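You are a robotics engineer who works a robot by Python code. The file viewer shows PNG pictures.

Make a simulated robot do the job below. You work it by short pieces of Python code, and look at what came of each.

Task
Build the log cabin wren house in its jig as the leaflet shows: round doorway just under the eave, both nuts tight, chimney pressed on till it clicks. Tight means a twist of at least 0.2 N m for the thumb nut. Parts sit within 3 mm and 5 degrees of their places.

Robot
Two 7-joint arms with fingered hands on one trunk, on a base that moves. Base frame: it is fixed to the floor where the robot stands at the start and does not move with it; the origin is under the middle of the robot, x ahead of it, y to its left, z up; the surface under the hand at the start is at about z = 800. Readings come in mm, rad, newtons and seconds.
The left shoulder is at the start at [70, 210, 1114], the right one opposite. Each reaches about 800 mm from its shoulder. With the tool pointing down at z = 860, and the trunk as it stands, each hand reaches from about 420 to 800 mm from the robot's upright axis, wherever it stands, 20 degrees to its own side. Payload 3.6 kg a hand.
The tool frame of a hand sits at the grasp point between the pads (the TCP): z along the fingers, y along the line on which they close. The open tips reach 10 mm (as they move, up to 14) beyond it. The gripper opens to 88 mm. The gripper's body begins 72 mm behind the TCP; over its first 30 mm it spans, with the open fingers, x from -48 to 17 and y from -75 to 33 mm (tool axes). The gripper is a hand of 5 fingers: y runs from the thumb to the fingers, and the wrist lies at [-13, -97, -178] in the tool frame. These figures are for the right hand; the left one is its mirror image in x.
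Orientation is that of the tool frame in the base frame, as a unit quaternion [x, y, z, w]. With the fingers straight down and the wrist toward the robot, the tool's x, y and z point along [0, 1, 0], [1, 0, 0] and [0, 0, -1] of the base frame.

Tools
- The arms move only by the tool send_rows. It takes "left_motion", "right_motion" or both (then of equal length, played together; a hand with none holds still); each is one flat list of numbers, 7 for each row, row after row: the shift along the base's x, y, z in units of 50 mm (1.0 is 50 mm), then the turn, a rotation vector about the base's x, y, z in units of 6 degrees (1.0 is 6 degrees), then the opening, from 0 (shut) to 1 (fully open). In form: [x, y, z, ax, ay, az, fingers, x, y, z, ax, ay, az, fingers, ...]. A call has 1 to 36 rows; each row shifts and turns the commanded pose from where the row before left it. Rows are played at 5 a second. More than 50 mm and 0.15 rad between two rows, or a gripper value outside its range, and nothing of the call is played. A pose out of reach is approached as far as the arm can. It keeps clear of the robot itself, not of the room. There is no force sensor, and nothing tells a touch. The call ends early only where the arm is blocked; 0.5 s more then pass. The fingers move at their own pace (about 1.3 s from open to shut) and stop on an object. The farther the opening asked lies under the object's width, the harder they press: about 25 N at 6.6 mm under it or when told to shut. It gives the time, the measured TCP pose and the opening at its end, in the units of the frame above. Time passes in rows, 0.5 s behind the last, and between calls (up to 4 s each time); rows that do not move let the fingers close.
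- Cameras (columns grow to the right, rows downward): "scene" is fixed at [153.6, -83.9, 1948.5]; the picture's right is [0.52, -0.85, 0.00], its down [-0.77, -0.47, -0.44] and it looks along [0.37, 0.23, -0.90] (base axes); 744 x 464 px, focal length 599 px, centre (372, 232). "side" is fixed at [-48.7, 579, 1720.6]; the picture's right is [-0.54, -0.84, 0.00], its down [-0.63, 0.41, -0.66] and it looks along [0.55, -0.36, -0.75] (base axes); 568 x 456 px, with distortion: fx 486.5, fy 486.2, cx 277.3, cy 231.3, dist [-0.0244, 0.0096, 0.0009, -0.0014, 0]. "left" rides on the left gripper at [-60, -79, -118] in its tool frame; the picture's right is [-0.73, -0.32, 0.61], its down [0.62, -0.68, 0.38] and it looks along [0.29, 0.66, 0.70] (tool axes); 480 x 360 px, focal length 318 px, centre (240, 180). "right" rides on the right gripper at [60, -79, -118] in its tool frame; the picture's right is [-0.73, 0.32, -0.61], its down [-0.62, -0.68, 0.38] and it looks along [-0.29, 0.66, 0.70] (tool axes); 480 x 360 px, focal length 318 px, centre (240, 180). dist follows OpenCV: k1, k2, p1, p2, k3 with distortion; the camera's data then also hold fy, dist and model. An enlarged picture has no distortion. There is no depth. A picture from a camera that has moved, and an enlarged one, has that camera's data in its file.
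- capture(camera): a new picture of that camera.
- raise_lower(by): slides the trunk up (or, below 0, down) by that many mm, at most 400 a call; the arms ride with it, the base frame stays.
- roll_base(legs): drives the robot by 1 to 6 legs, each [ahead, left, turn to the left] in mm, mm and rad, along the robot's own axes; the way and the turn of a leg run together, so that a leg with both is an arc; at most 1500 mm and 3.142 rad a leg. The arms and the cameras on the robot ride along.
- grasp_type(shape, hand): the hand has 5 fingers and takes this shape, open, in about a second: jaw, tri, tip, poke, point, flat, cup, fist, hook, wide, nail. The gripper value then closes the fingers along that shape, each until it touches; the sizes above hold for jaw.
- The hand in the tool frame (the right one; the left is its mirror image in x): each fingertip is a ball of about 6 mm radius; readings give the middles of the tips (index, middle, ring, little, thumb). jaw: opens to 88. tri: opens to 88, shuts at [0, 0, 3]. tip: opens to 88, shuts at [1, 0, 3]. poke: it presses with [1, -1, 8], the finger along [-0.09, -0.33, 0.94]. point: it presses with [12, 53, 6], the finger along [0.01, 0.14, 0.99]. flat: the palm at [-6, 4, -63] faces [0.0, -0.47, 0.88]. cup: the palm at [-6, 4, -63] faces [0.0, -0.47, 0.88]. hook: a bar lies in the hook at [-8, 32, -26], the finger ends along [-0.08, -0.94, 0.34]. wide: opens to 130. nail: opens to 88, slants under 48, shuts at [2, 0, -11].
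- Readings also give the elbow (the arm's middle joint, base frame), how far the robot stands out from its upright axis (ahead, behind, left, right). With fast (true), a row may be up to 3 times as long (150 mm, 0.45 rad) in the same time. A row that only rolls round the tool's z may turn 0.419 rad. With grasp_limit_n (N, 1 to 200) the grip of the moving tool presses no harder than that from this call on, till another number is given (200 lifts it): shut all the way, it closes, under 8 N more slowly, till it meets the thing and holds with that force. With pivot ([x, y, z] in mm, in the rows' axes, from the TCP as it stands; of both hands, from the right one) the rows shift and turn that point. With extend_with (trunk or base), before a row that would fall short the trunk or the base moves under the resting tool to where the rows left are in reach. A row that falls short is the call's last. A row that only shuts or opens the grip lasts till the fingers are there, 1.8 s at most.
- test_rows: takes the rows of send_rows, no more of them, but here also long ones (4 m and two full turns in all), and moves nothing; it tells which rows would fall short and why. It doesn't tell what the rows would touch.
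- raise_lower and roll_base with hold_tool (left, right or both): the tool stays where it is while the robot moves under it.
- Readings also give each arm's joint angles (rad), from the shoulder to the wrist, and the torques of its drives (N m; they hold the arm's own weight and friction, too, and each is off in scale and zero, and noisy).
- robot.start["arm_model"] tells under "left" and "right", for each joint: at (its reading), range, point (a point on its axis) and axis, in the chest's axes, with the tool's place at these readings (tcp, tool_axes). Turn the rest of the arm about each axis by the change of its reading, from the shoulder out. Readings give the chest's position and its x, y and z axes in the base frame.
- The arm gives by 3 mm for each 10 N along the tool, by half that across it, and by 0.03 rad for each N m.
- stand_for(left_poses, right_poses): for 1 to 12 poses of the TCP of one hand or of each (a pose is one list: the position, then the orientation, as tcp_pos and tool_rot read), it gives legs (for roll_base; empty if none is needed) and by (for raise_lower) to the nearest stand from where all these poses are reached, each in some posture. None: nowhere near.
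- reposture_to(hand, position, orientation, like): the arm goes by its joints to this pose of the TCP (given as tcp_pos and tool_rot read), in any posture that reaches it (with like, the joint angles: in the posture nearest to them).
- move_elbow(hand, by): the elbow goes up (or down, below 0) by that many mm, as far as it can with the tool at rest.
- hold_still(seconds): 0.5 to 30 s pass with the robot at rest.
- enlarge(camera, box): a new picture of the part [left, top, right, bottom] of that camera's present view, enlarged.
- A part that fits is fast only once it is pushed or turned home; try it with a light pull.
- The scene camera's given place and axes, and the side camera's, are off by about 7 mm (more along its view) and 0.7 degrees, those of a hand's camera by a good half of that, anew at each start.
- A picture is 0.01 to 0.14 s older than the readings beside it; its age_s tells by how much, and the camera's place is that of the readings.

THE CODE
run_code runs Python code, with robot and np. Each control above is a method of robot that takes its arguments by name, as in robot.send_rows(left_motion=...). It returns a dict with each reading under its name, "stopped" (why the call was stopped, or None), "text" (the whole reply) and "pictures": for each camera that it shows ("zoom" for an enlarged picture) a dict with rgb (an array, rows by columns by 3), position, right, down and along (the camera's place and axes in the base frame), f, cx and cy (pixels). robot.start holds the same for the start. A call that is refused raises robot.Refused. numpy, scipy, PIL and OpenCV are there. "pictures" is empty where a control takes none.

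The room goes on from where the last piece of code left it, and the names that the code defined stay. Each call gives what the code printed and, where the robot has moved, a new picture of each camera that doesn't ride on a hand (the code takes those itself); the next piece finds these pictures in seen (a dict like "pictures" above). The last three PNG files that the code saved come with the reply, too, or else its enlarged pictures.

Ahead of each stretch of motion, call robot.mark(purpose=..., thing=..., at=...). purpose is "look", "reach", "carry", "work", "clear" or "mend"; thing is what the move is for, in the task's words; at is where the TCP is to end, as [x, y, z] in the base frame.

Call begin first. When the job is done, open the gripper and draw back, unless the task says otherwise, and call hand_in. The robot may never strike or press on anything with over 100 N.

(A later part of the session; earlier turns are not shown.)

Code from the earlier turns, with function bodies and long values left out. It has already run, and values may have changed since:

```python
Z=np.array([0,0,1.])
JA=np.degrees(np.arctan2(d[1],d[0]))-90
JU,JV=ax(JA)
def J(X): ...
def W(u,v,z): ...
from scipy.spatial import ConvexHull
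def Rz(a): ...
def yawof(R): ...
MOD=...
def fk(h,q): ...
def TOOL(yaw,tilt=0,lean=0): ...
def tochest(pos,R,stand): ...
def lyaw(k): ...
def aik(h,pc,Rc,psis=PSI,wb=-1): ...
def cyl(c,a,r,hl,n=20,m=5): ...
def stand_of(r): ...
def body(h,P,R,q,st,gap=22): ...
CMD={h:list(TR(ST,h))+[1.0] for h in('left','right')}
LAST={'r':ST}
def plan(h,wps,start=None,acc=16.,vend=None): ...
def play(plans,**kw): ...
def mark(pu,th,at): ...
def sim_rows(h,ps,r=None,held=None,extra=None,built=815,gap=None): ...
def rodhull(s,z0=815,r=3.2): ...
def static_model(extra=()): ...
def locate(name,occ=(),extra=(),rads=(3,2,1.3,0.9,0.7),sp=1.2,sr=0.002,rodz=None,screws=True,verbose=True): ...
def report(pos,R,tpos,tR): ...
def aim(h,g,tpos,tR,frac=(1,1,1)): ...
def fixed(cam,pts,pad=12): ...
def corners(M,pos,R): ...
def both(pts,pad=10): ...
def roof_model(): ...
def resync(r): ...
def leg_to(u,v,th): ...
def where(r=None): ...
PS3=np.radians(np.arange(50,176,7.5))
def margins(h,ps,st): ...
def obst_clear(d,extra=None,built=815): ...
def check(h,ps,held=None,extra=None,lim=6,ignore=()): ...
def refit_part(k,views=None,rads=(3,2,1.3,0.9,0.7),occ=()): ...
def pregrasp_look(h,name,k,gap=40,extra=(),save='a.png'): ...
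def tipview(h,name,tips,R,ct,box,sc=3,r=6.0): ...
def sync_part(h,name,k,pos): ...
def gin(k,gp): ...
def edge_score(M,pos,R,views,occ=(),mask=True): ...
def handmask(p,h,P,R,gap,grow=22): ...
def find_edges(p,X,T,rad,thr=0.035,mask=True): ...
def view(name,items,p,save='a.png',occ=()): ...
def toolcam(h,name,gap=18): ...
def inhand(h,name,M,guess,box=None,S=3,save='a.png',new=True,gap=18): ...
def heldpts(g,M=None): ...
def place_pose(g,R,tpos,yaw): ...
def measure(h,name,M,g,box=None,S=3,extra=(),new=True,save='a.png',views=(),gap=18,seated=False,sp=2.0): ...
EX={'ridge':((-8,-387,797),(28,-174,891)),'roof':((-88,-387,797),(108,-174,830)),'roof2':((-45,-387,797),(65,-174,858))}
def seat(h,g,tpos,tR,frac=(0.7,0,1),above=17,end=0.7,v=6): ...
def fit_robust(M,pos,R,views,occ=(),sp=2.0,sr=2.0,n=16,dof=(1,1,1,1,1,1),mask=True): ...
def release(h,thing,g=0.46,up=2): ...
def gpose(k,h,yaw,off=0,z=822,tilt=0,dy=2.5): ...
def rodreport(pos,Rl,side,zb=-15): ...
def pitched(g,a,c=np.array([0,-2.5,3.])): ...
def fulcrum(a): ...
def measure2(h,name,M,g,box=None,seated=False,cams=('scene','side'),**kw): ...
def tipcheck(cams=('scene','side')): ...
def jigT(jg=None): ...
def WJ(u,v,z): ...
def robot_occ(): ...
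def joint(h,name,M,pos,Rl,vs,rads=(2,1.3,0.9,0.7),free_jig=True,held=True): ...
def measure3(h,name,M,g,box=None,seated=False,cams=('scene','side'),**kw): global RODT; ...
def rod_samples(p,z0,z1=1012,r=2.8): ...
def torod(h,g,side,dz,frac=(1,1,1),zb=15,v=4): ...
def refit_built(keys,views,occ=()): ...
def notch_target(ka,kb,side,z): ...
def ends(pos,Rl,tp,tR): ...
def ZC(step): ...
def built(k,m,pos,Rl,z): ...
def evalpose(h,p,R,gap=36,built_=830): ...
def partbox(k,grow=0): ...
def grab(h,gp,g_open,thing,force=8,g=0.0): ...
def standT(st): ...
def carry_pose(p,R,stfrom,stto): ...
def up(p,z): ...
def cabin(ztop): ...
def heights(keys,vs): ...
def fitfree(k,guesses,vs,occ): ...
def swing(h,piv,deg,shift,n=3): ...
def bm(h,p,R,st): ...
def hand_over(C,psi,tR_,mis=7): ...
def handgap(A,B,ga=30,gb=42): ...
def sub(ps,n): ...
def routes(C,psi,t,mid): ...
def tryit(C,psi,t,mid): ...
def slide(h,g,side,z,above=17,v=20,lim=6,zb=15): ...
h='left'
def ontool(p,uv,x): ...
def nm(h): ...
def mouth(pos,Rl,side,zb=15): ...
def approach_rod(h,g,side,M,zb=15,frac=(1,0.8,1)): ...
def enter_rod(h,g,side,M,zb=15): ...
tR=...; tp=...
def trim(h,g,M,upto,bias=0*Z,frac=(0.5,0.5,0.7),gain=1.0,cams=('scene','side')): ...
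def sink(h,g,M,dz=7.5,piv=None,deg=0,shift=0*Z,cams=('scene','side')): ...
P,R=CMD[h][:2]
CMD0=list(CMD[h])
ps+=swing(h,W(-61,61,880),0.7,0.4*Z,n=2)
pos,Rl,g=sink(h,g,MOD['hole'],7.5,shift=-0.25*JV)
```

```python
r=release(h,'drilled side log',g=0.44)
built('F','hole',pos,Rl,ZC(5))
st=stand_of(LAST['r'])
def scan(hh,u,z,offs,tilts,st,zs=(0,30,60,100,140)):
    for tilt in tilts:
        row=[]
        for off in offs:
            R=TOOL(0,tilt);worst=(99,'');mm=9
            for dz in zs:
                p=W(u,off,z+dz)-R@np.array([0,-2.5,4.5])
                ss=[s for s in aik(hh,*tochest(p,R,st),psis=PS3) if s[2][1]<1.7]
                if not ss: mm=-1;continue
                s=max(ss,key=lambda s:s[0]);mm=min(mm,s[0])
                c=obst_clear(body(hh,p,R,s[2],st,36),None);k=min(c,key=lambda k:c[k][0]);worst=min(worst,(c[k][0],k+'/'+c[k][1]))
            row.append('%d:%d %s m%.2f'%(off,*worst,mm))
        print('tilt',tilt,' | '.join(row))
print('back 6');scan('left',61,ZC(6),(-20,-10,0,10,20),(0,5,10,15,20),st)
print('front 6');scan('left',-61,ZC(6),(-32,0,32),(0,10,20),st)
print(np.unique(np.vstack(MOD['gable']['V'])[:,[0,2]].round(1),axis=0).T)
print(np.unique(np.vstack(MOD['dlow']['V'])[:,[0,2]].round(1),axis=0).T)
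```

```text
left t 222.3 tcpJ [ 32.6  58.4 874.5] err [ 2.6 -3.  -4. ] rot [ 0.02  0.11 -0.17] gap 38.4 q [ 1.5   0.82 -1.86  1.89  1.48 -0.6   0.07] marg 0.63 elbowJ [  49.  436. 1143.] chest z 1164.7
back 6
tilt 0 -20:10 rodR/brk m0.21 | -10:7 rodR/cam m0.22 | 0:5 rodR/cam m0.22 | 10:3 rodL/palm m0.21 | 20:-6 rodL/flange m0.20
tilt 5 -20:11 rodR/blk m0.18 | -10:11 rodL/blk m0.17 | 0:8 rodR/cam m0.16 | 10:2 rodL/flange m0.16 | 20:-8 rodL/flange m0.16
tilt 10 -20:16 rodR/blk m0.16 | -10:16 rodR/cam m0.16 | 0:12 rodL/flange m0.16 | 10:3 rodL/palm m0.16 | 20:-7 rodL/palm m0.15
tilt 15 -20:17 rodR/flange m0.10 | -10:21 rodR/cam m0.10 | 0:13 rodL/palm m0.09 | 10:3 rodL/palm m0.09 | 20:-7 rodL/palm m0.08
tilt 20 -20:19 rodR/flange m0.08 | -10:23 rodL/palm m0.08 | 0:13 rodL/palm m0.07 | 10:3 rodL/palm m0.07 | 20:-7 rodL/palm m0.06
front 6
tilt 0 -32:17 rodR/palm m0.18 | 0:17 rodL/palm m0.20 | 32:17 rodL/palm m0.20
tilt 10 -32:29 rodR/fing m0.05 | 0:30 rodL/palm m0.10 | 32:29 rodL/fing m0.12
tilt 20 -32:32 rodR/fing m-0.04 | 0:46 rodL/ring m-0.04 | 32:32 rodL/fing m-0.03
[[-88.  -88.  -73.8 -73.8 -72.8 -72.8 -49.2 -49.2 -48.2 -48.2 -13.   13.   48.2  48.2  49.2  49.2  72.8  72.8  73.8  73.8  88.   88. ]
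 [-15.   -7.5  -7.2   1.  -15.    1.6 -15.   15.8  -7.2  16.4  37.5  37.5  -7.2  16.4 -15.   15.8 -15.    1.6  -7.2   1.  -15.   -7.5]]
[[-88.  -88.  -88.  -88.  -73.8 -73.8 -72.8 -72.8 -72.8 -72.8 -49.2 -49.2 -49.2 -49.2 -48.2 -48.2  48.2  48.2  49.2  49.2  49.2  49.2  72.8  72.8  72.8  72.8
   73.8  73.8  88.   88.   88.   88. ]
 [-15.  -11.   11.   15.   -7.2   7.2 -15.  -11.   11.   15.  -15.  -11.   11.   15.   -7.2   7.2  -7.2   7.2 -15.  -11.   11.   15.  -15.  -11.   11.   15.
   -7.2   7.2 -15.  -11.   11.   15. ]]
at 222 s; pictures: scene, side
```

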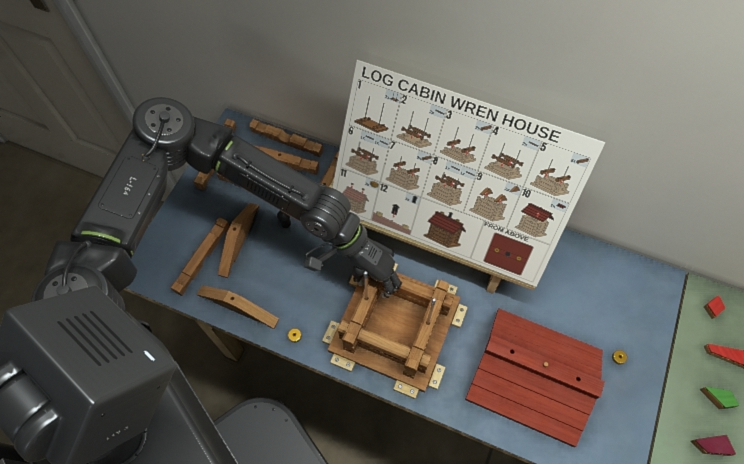

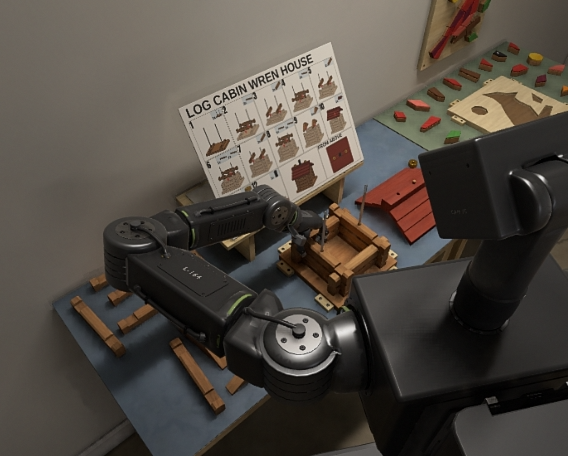

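```python
for tilt in (6,10,14):
  for lean in (0,5,-5):
    R=TOOL(0,tilt,lean);p=W(-61,0,ZC(6))-R@np.array([-30,-2.5,5])
    print(tilt,lean,J(p+R@[13,-97,-178]).round(0),[margins('left',[(p,R,0)],(st[0],st[1],st[2],zc)) for zc in (1100,1165,1230,1300)])
gD=gpose('D','left',lyaw('D')+90,-9,z=817,tilt=10);print(J(gD[0]))
P,R=CMD[h][:2]
ps=plan(h,[dict(p=P+[0,0,45]+3*JU,b=20,v=20),dict(p=W(35,170,965),b=50),dict(p=W(90,310,985),R=TOOL(-45,5),b=70),dict(p=gD[0]+[0,0,90],R=gD[1],g=0.45,b=40),dict(p=gD[0]+[0,0,35],v=25)])
print(margins(h,ps,st));print(check(h,ps,extra=EX,lim=12))
```

```text
6 0 [-174.   43. 1062.] ['0.21/155/j2', '0.19/148/j2', '0.11/140/j6', '0.06/132/j6']
6 5 [-174.   27. 1065.] ['0.19/155/j2', '0.16/148/j2', '0.09/140/j6', '0.04/132/j6']
6 -5 [-174.   59. 1057.] ['0.23/155/j2', '0.12/148/j7', '0.07/140/j7', '0.07/132/j3']
10 0 [-186.   43. 1053.] ['0.18/155/j2', '0.13/148/j6', '0.06/148/j2', '0.00/140/j3']
10 5 [-186.   27. 1056.] ['0.15/155/j2', '0.10/148/j6', '0.04/148/j2', '0.02/140/j3']
10 -5 [-185.   59. 1049.] ['0.19/155/j7', '0.08/148/j7', '0.04/140/j7', '-0.01/132/j6']
14 0 [-197.   43. 1044.] ['0.14/155/j2', '0.05/148/j6', '0.02/148/j2', '-0.01/140/j3']
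14 5 [-198.   27. 1047.] ['0.12/155/j6', '0.03/148/j6', '0.00/148/j2', '0.00/140/j6']
14 -5 [-196.   59. 1040.] ['0.14/155/j7', '0.04/148/j7', '-0.03/140/j6', '-0.03/140/j7']
[172.295 389.923 817.   ]
0.61/88/j4 0.59/95/j4 0.56/88/j4 0.49/88/j4 0.41/88/j4 0.36/80/j4 0.28/80/j4 0.23/72/j4 0.19/72/j4 0.16/72/j4 0.15/65/j4 0.14/65/j4 0.15/65/j4 0.18/72/j4 0.21/72/j4 0.25/88/j4 0.25/95/j1 0.33/95/j4 0.36/95/j4 0.38/102/j4
20 rows; every row is in reach ; near {'rodL': (15, 'palm')} margin 0.14
True
at 222 s; pictures: scene, side
```

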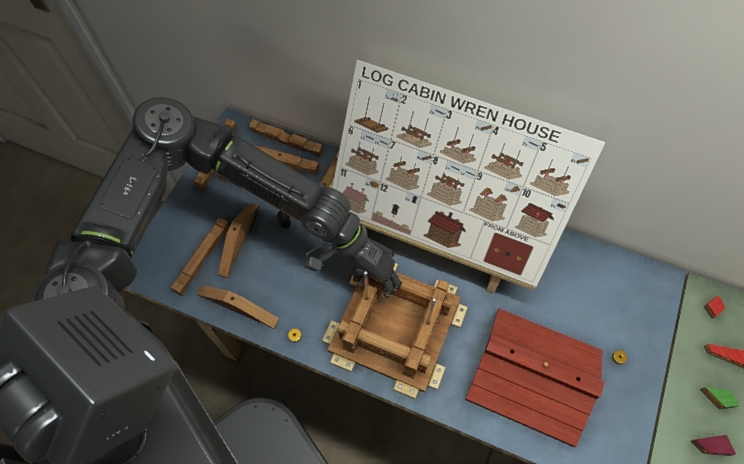

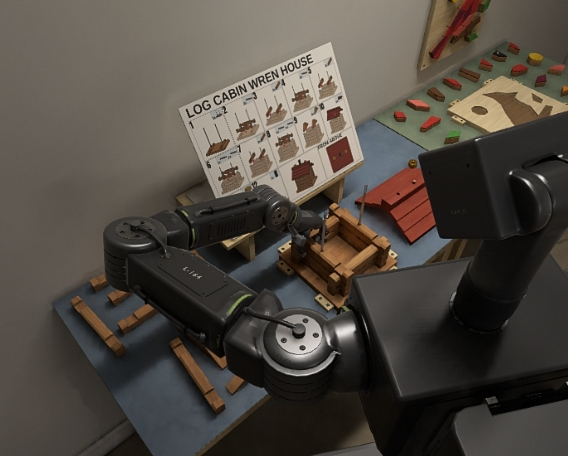

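```python
ps=plan(h,[dict(p=P+[0,0,45]+3*JU,b=20,v=20),dict(p=W(40,170,960),b=50),dict(p=W(105,320,960),R=TOOL(-52,3),b=70),dict(p=gD[0]+[0,0,85],R=gD[1],g=0.45,b=40),dict(p=gD[0]+[0,0,35],v=25)])
if check(h,ps,extra=EX,lim=12):
    mark('reach','plain log',gD[0]);r=play({h:ps})
    n_=nm(h);posD,RD_=pregrasp_look(h,n_,'D',gap=39)
    vs=cabin(895);heights(['F','L'],vs);refit_built(['F','L','K','M'],vs,occ=robot_occ())
```

```text
20 rows; every row is in reach ; near {'rodL': (15, 'palm')} margin 0.24
left t 227.4 tcpJ [175.  387.6 848.8] err [ 2.7 -2.4 -3.2] rot [-0.09 -0.08 -0.01] gap 38.8 q [ 1.48  1.56 -2.04  2.14  0.3  -0.98  1.68] marg 0.38 elbowJ [ -77.  630. 1142.] chest z 1160.8
D seen off map by [ 0.5 -1.  -1.1] yaw 0.04 {'n': [385], 'med': 0.055} cam in tool [ -60.6  -74.5 -115.1]
   F free fit [ -0.3  60.6 874.8] turn [ 0.12  0.01 -0.04] {'n': [696, 664], 'med': 0.116}
   L free fit [  0.1 -61.3 874.9] turn [ 0.41  0.02 -0.  ] {'n': [715, 671], 'med': 0.134}
   F lies at [ -0.2  60.5 874.4] yaw 0.19 {'n': [697, 665], 'med': 0.188}
   L lies at [  0.3 -61.5 874.4] yaw 0.08 {'n': [716, 672], 'med': 0.208}
   K lies at [ 61.5  -0.5 859.4] yaw 0.0 {'n': [586, 455], 'med': 0.172}
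   M lies at [-60.8  -0.4 859.4] yaw 0.18 {'n': [616, 482], 'med': 0.148}
at 227 s; pictures: scene, side, a.png
```

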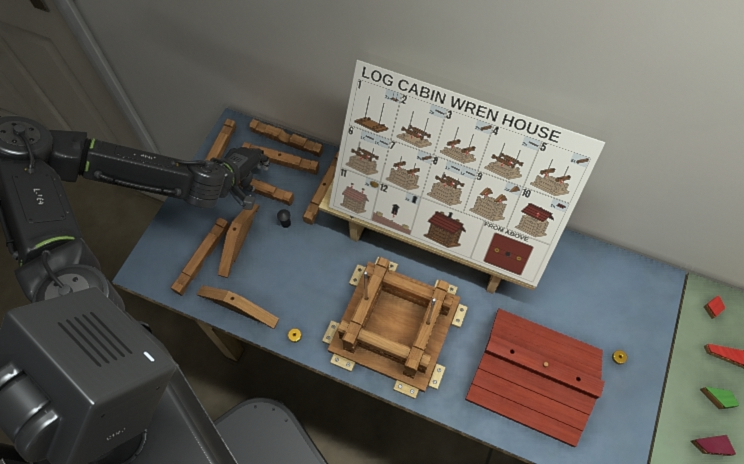

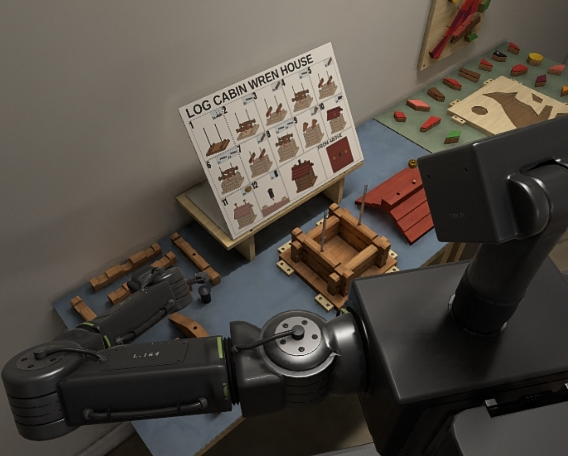

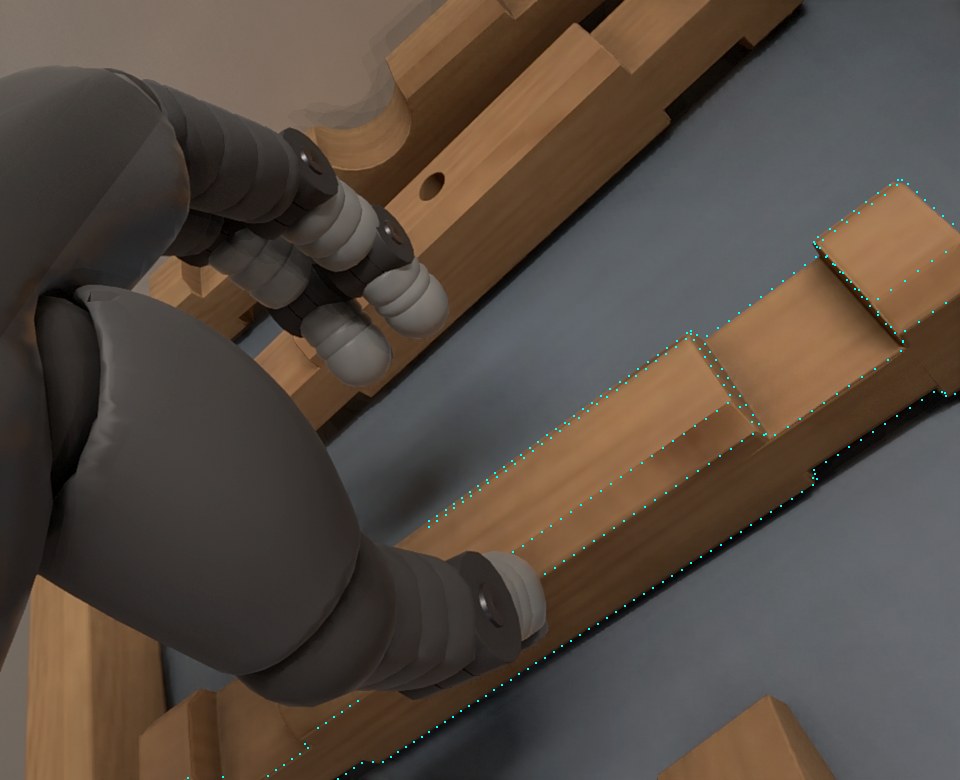

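```python
sync_part(h,n_,'D',posD)
r=grab(h,gD,0.45,'plain log')
g=gin('D',gD);g=inhand(h,nm(h),MOD['plain'],g,box=[110,60,480,360])
tp,tR=notch_target('F','L',JU,ZC(6));print(J(tp),yawof(tR)-JA)
pl,Rp=place_pose(g,TOOL(0,10),tp,90);print(J(pl),yawof(Rp)-JA)
P,R=CMD[h][:2];st=stand_of(LAST['r'])
wps=[dict(p=P+[0,0,95],b=45,v=30),dict(p=W(115,310,1020),R=TOOL(-30,8),b=70),dict(p=W(75,120,1075),R=TOOL(-25,8),b=60),dict(p=up(pl,1075),R=Rp,b=18),dict(p=pl+[0,0,22],v=28)]
ps=plan(h,wps,acc=14)
print(margins(h,ps,st));ok=check(h,ps,held=heldpts(g),extra=EX,lim=12);print(ok)
```

```text
tcp in map vs cmd [ 1.5 -0.6 -2.6]
left t 230.1 tcpJ [173.6 389.  817.1] err [ 1.3 -0.9  0.1] rot [-0.09 -0.08 -0.01] gap 18.9 q [ 1.41  1.5  -2.07  2.08  0.2  -0.95  1.8 ] marg 0.43 elbowJ [ -65.  619. 1140.] chest z 1160.8
[[-6.8, 14.8, 3.5], [8.3, 14.1, 2.8], [21.1, -6.2, -48.6], [30.2, -7.1, -55.3], [-0.6, -16.0, 1.7]]
in tool [10.2 -0.1  5.4] turn vs guess (tool axes) [-1.2  0.3 -2.4] {'n': [416], 'med': 0.108, 'scores': [333, 332, 332, 332]}
[ 60.42    0.155 889.4  ] 90.06372967698901
[ 59.106 -10.031 894.704] 87.55495260524158
0.43/102/j4 0.39/102/j4 0.34/95/j4 0.26/95/j1 0.24/88/j4 0.18/80/j4 0.15/80/j4 0.14/72/j4 0.10/80/j4 0.11/95/j4 0.15/102/j4 0.22/118/j4 0.24/125/j6 0.26/140/j3 0.25/148/j3 0.23/148/j6 0.23/148/j3 0.20/148/j3 0.17/148/j3 0.18/140/j6 0.19/140/j6 0.19/140/j6
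22 rows; every row is in reach ; near {'rodL': (20, 'flange'), 'rodR': (30, 'flange'), 'rodL_log': (34, 'log')} margin 0.01
True
at 230 s; pictures: scene, side, a.png
```

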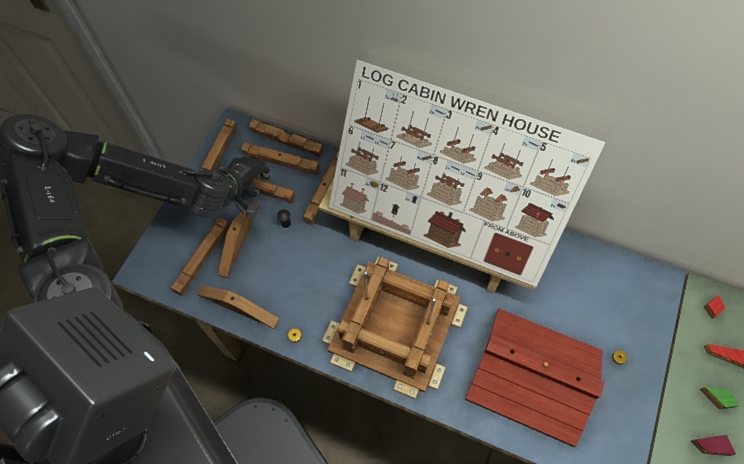

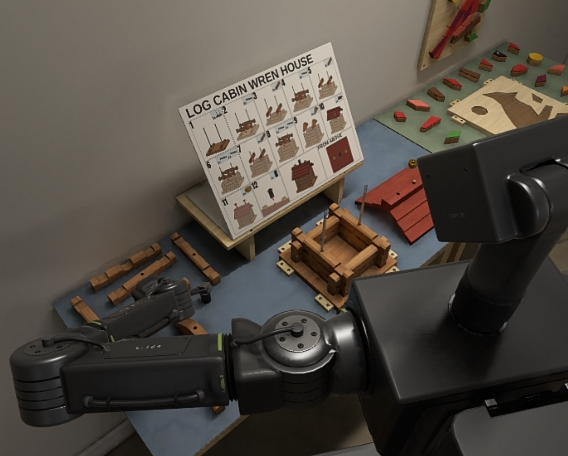

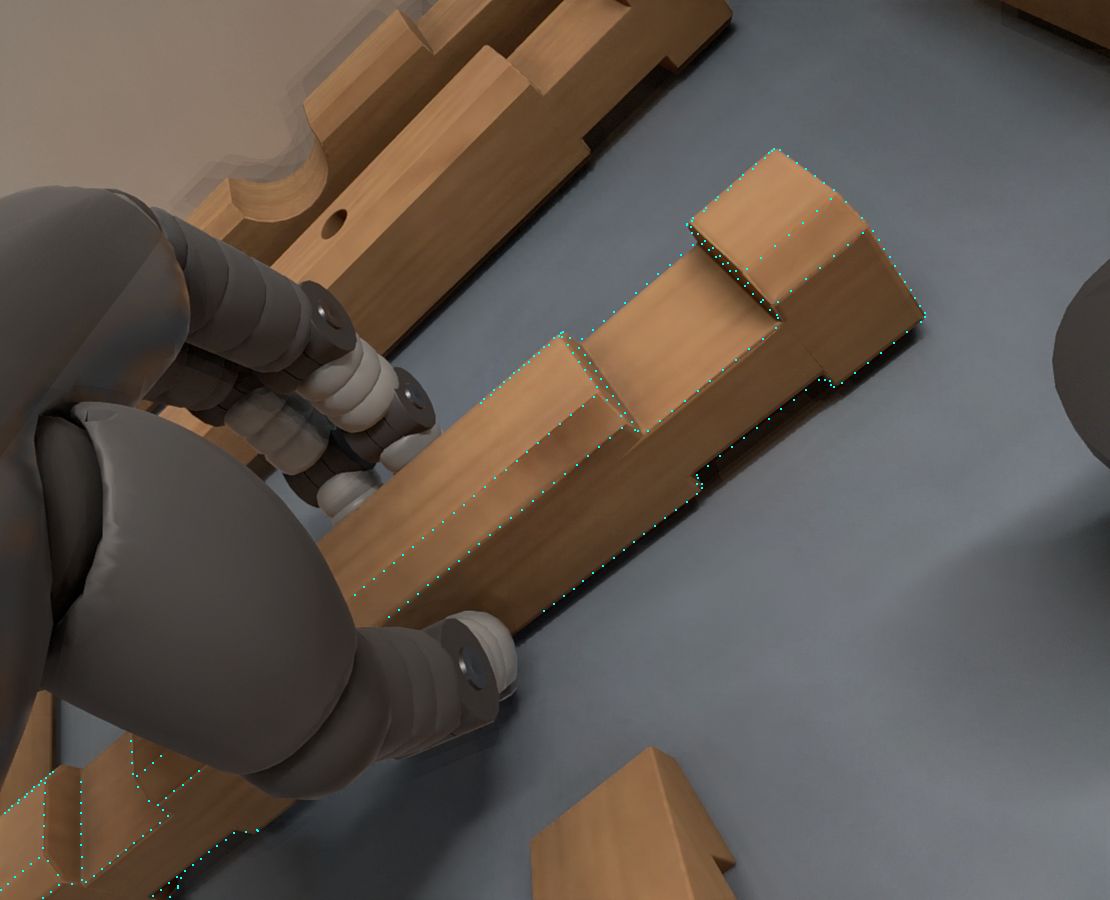

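```python
wps=[dict(p=P+[0,0,95],b=45,v=30),dict(p=W(128,310,1035),R=TOOL(-38,6),b=70),dict(p=W(85,130,1080),R=TOOL(-38,8),b=60),dict(p=up(pl,1075),R=Rp,b=18),dict(p=pl+[0,0,22],v=28)]
ps=plan(h,wps,acc=14)
print(margins(h,ps,st))
if check(h,ps,held=heldpts(g),extra=EX,lim=15):
    mark('carry','plain log',pl);r=play({h:ps})
    pos,Rl,g=measure3(h,nm(h),MOD['plain'],g,seated=True);ends(pos,Rl,tp,tR)
```

```text
0.43/102/j4 0.39/102/j4 0.34/95/j4 0.29/95/j4 0.26/88/j4 0.23/80/j4 0.22/80/j4 0.22/80/j4 0.23/80/j4 0.21/80/j4 0.20/88/j4 0.21/95/j4 0.24/102/j4 0.29/110/j4 0.32/125/j3 0.29/132/j6 0.25/140/j6 0.25/148/j6 0.23/148/j6 0.23/148/j3 0.20/148/j3 0.17/148/j3 0.18/140/j6 0.19/140/j6 0.19/140/j6
25 rows; every row is in reach ; near {'rodL': (20, 'flange'), 'rodR': (30, 'flange')} margin 0.12
left t 236.3 tcpJ [ 60.9 -12.  916.7] err [ 1.8 -2.  -0. ] rot [-0.08  0.02 -0.32] gap 19.1 q [ 1.98  0.03 -2.33  1.78  1.14 -1.27  2.35] marg 0.15 elbowJ [  -9.  221. 1270.] chest z 1166.0
locate L43 shiftJ [ 1.  -1.2  1.1] rot cam [-0.09 -0.09 -0.02] n [493, 54] screws 1 med 0.09
in tool [ 9.9 -0.1  6.1] turn [-2.2 -3.1  2. ] {'n': [396], 'med': 0.065, 'scores': [320, 320, 320, 320]} | tcp in map vs cmd [ 0.3 -2.9  1.1]
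  joint: plate [-0.66  0.7  -0.12] cam rot [-0.04 -0.09  0.03] 0log:281/0.07 0jig:250/0.06 0rod:78/0.04 1log:220/0.08 1jig:129/0.08 1rod:28/0.17 2log:98/0.07 2jig:211/0.06 2rod:66/0.09
  joint moves log by [-1.   0.7  0.3]
   notch ends | J[60. 61.]: along -2.8 across -2.5 up 19.6 | J[ 60. -61.]: along -2.5 across 3.1 up 25.6 | roll -3.2
at 236 s; pictures: scene, side, a.png, b.png
```

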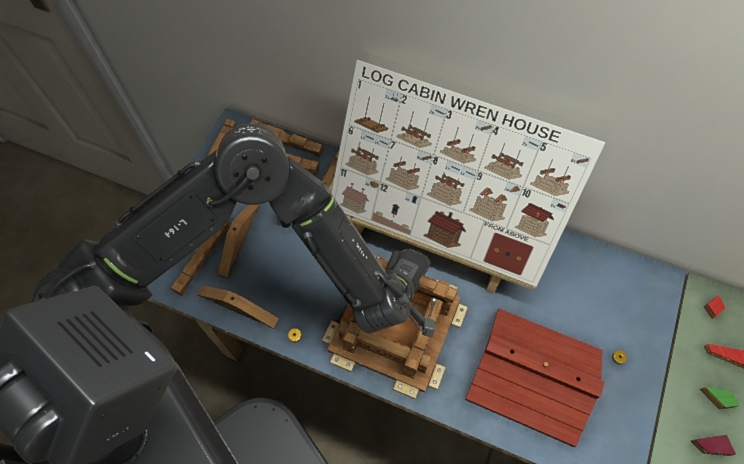

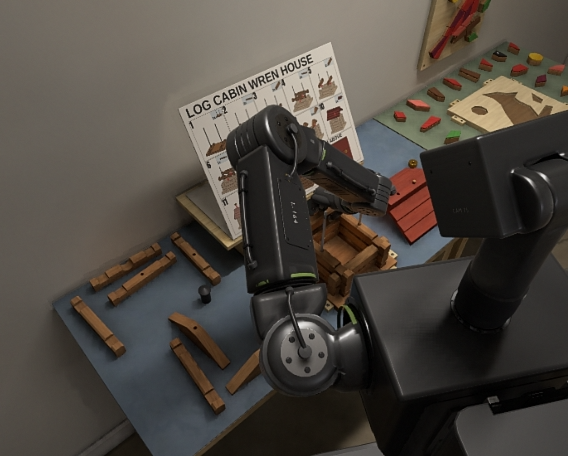

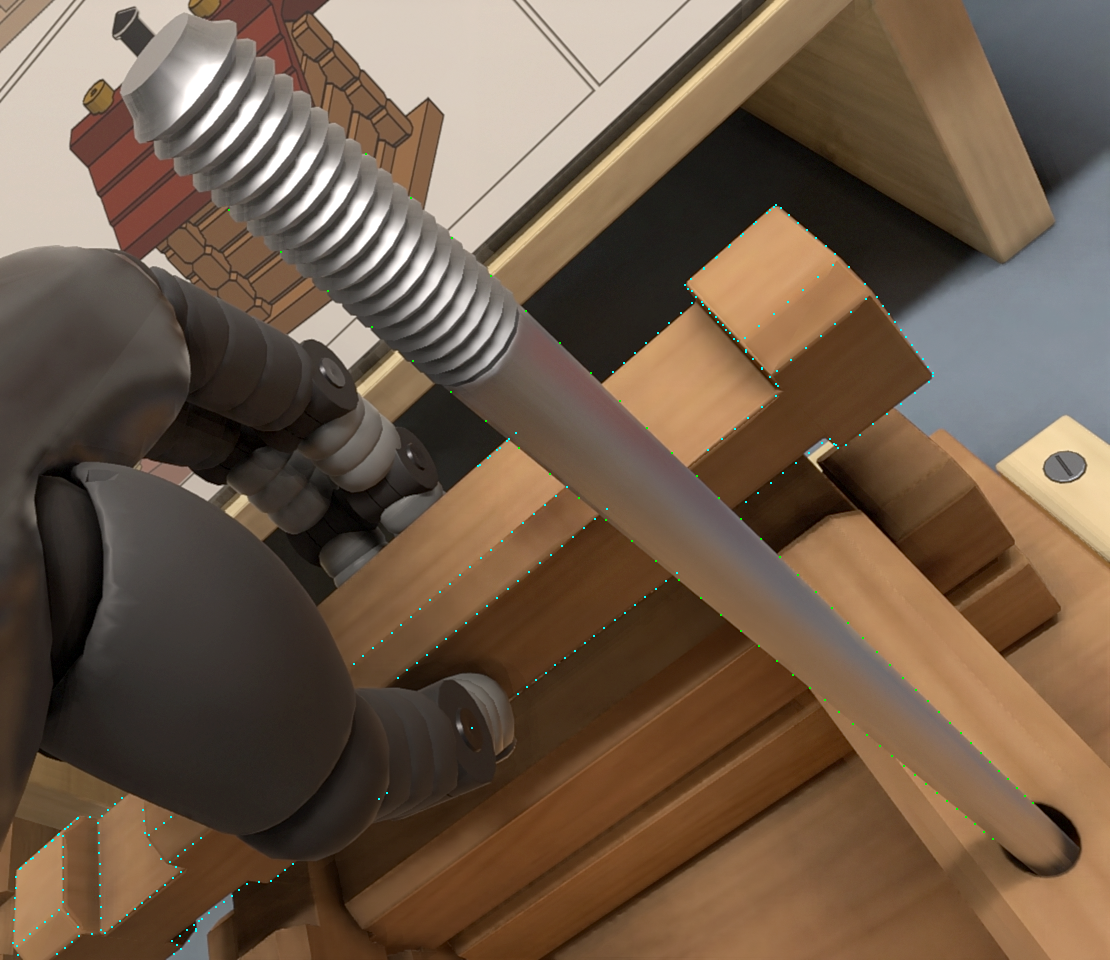

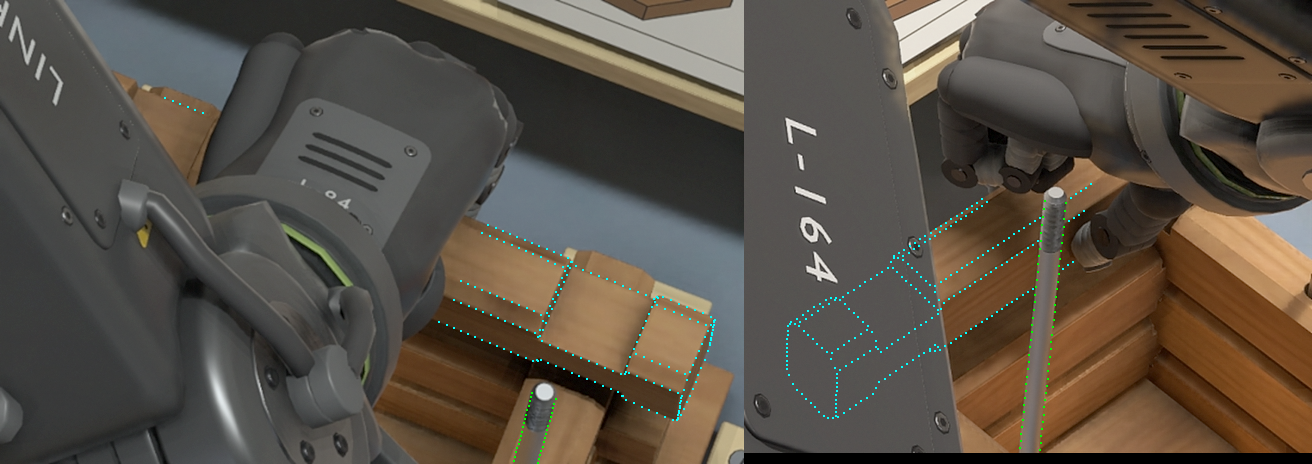

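```python
_ro=robot_occ
def robot_occ():
    occ=_ro();st=stand_of(LAST['r']);B=Rz(st[2]);o=np.array([st[0],st[1],st[3]])
    for hh in('left','right'):
        _,_,Pj,X=fk(hh,np.array(LAST['r'][hh+'_joint angles']));a,b=Pj[1]@B.T+o,Pj[3]@B.T+o
        occ.append(ConvexHull(cyl((a+b)/2,b-a,52,np.linalg.norm(b-a)/2+30)).equations)
    return occ
p,R=aim(h,g,tp+[0,0,11.5],tR,frac=(0.7,0.6,0.85))
ps=plan(h,[dict(p=p+[0,0,6],R=R,v=4),dict(p=p,v=4)],acc=5)
if check(h,ps+[(p-[0,0,12],R,0.)],lim=8):
    r=play({h:ps});pos,Rl,g=measure3(h,nm(h),MOD['plain'],g,seated=True);ends(pos,Rl,tp,tR)
```

```text
9 rows; every row is in reach ; near {'rodL': (19, 'blk'), 'rodR': (17, 'cam')} margin 0.14
left t 238.2 tcpJ [ 62.2 -11.8 904.9] err [ 2.4 -1.5 -1.5] rot [-0.16  0.07 -0.04] gap 19.1 q [ 1.96  0.01 -2.34  1.72  1.2  -1.26  2.32] marg 0.15 elbowJ [ -12.  213. 1263.] chest z 1165.9
locate L44 shiftJ [ 1.3 -1.3  2. ] rot cam [-0.02 -0.   -0.02] n [529, 42] screws 0 med 0.09
in tool [10.1 -0.1  6.5] turn [-0.5  0.1 -0.5] {'n': [374], 'med': 0.108, 'scores': [311, 309, 309, 309]} | tcp in map vs cmd [ 1.5 -1.1  0.5]
  joint: plate [-0.62  0.65 -0.14] cam rot [0.07 0.06 0.09] 0log:280/0.09 0jig:276/0.06 0rod:64/0.03 1log:206/0.14 1jig:125/0.10 1rod:35/0.16 2log:24/0.12 2jig:176/0.09 2rod:56/0.10
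  joint moves log by [-1.   0.5  0.4]
   notch ends | J[60. 61.]: along -0.7 across -1.1 up 10.8 | J[ 60. -61.]: along -0.7 across -0.4 up 13.2 | roll -1.5
at 238 s; pictures: scene, side, a.png, b.png
```

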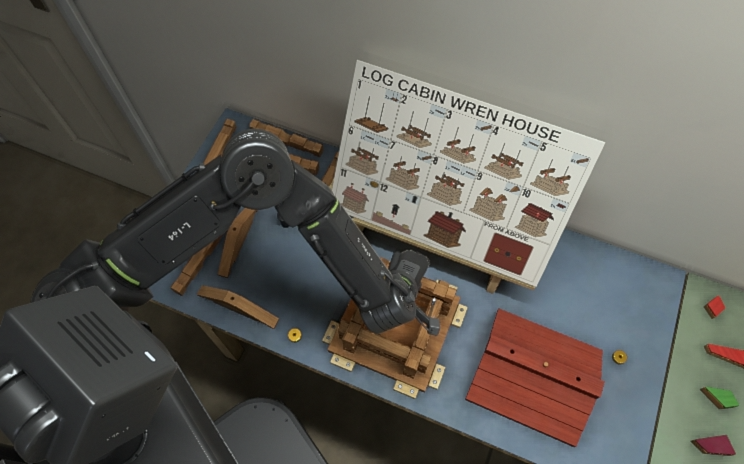

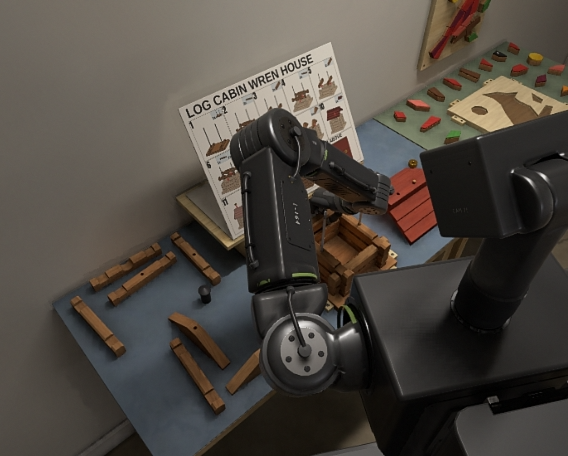

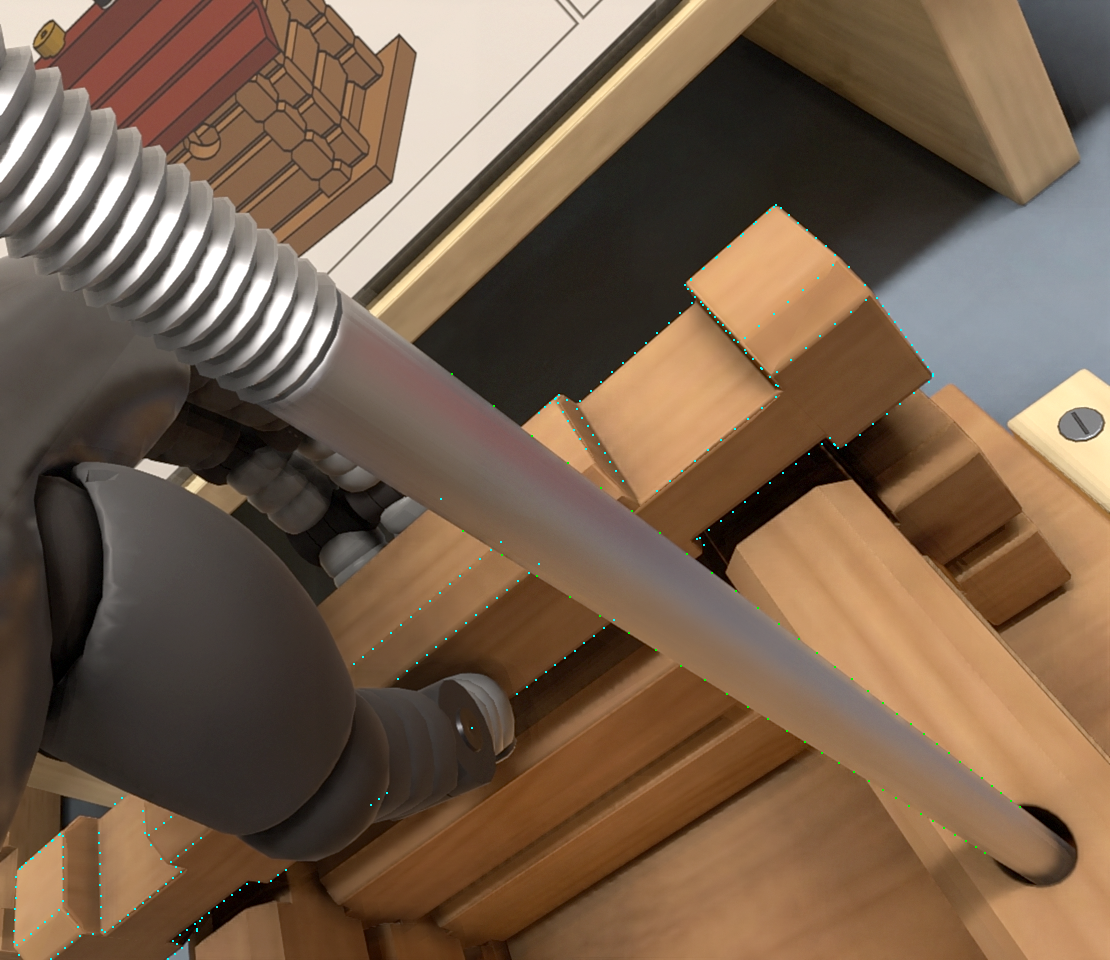

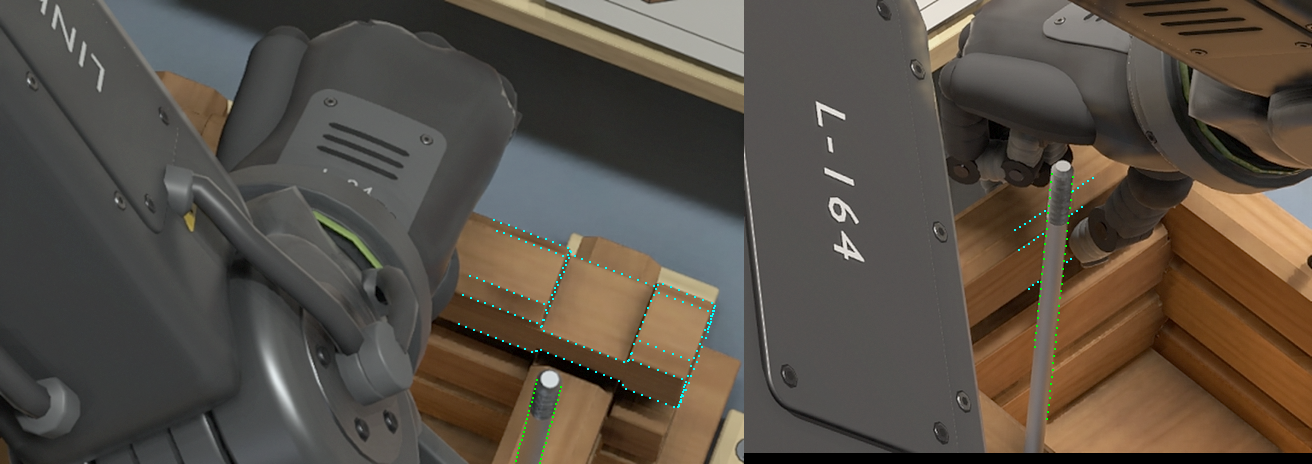

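```python
pos,Rl,g=sink(h,g,MOD['plain'],9.5,piv=pos,deg=0.27,shift=-0.75*JU+0.6*JV-0.8*Z)
```

```text
left t 239.5 tcpJ [ 60.  -10.  896.7] err [ 0.3  0.  -0.1] rot [-0.26 -0.01 -0.15] gap 18.8 q [ 1.94  0.   -2.35  1.72  1.18 -1.26  2.34] marg 0.15 elbowJ [  -9.  211. 1257.] chest z 1165.9
locate L45 shiftJ [-0.3 -2.9  1.3] rot cam [-0.01 -0.    0.1 ] n [438, 36] screws 1 med 0.12
in tool [9.6 0.2 5.4] turn [ 1.2 -1.4 -0.2] {'n': [329], 'med': 0.105, 'scores': [269, 262, 261, 261]} | tcp in map vs cmd [-0.5 -0.1  1.7]
  joint: plate [-0.61  0.72 -0.07] cam rot [0.1  0.15 0.09] 0log:230/0.09 0jig:259/0.10 0rod:59/0.03 1log:201/0.16 1jig:132/0.16 1rod:42/0.14 2log:19/0.12 2jig:152/0.10 2rod:48/0.09
  joint moves log by [-1.1  0.9  0.6]
   notch ends | J[60. 61.]: along -0.2 across 0.7 up 1.6 | J[ 60. -61.]: along 0.0 across 2.0 up 8.2 | roll -0.6
at 240 s; pictures: scene, side, a.png, b.png
```

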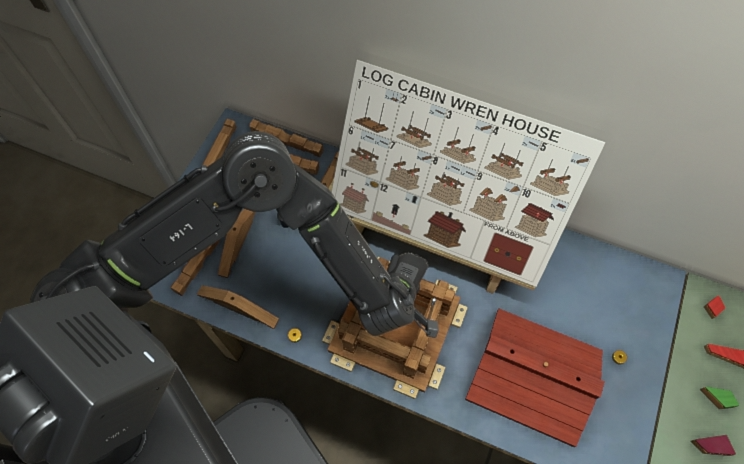

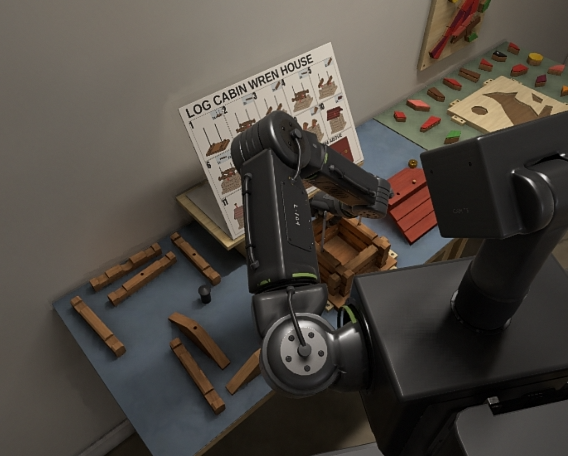

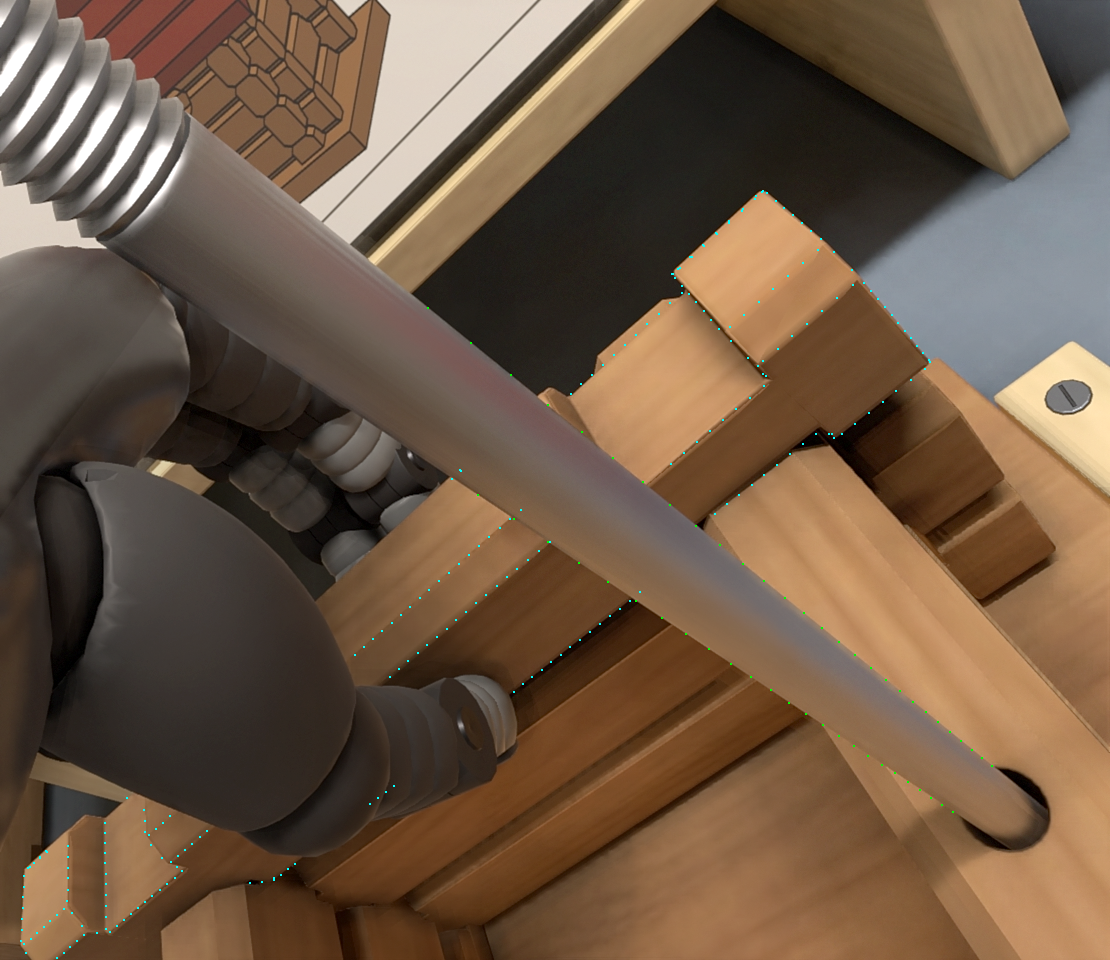

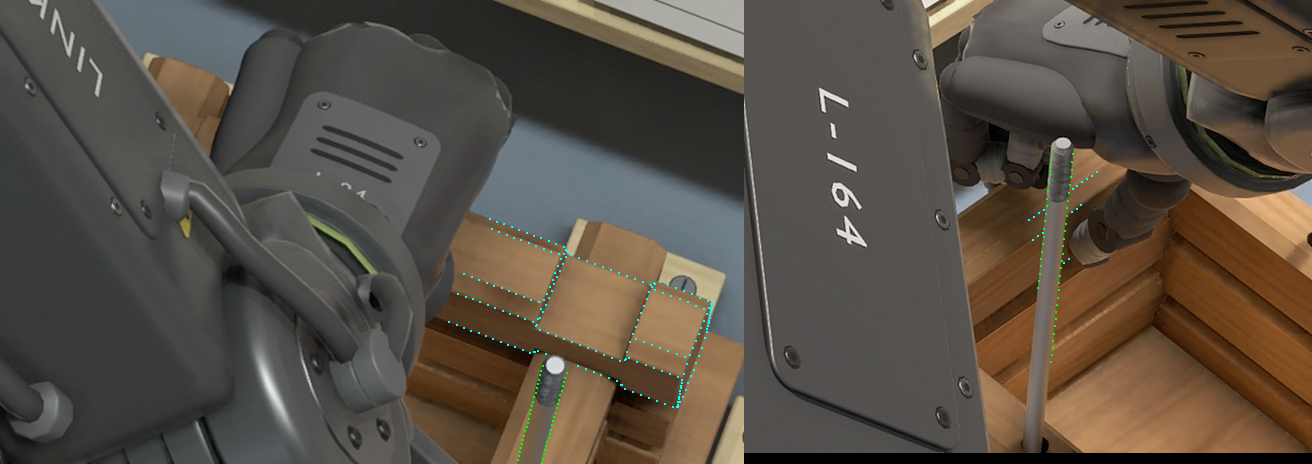

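```python
mark('work','plain log',CMD[h][0]-[0,0,4])
r=play({h:swing(h,W(60,61,890),0.75,1.5*Z,n=3)})
pos,Rl,g=measure3(h,nm(h),MOD['plain'],g,seated=True);ends(pos,Rl,tp,tR)
```

```text
left t 240.4 tcpJ [ 60.6  -9.5 896.6] err [ 1.4 -0.5 -3.7] rot [-0.31  0.13 -0.01] gap 18.8 q [ 1.93  0.   -2.34  1.71  1.19 -1.27  2.34] marg 0.14 elbowJ [ -11.  208. 1256.] chest z 1165.8
locate L46 shiftJ [ 0.1 -1.4 -0.2] rot cam [ 0.04 -0.02  0.14] n [491, 38] screws 1 med 0.12
in tool [ 9.7 -0.4  4.5] turn [ 0.4 -0.1  0.6] {'n': [329], 'med': 0.085, 'scores': [262, 261, 261, 260]} | tcp in map vs cmd [ 0.5 -1.2 -2. ]
  joint: plate [-0.61  0.68 -0.04] cam rot [0.19 0.13 0.15] 0log:243/0.09 0jig:257/0.07 0rod:58/0.04 1log:202/0.14 1jig:130/0.12 1rod:41/0.14 2log:18/0.15 2jig:168/0.07 2rod:53/0.13
  joint moves log by [-0.7  0.8  0.2]
   notch ends | J[60. 61.]: along -0.2 across 0.3 up 1.6 | J[ 60. -61.]: along -0.0 across 1.9 up 8.2 | roll -0.2
at 240 s; pictures: scene, side, a.png, b.png
```

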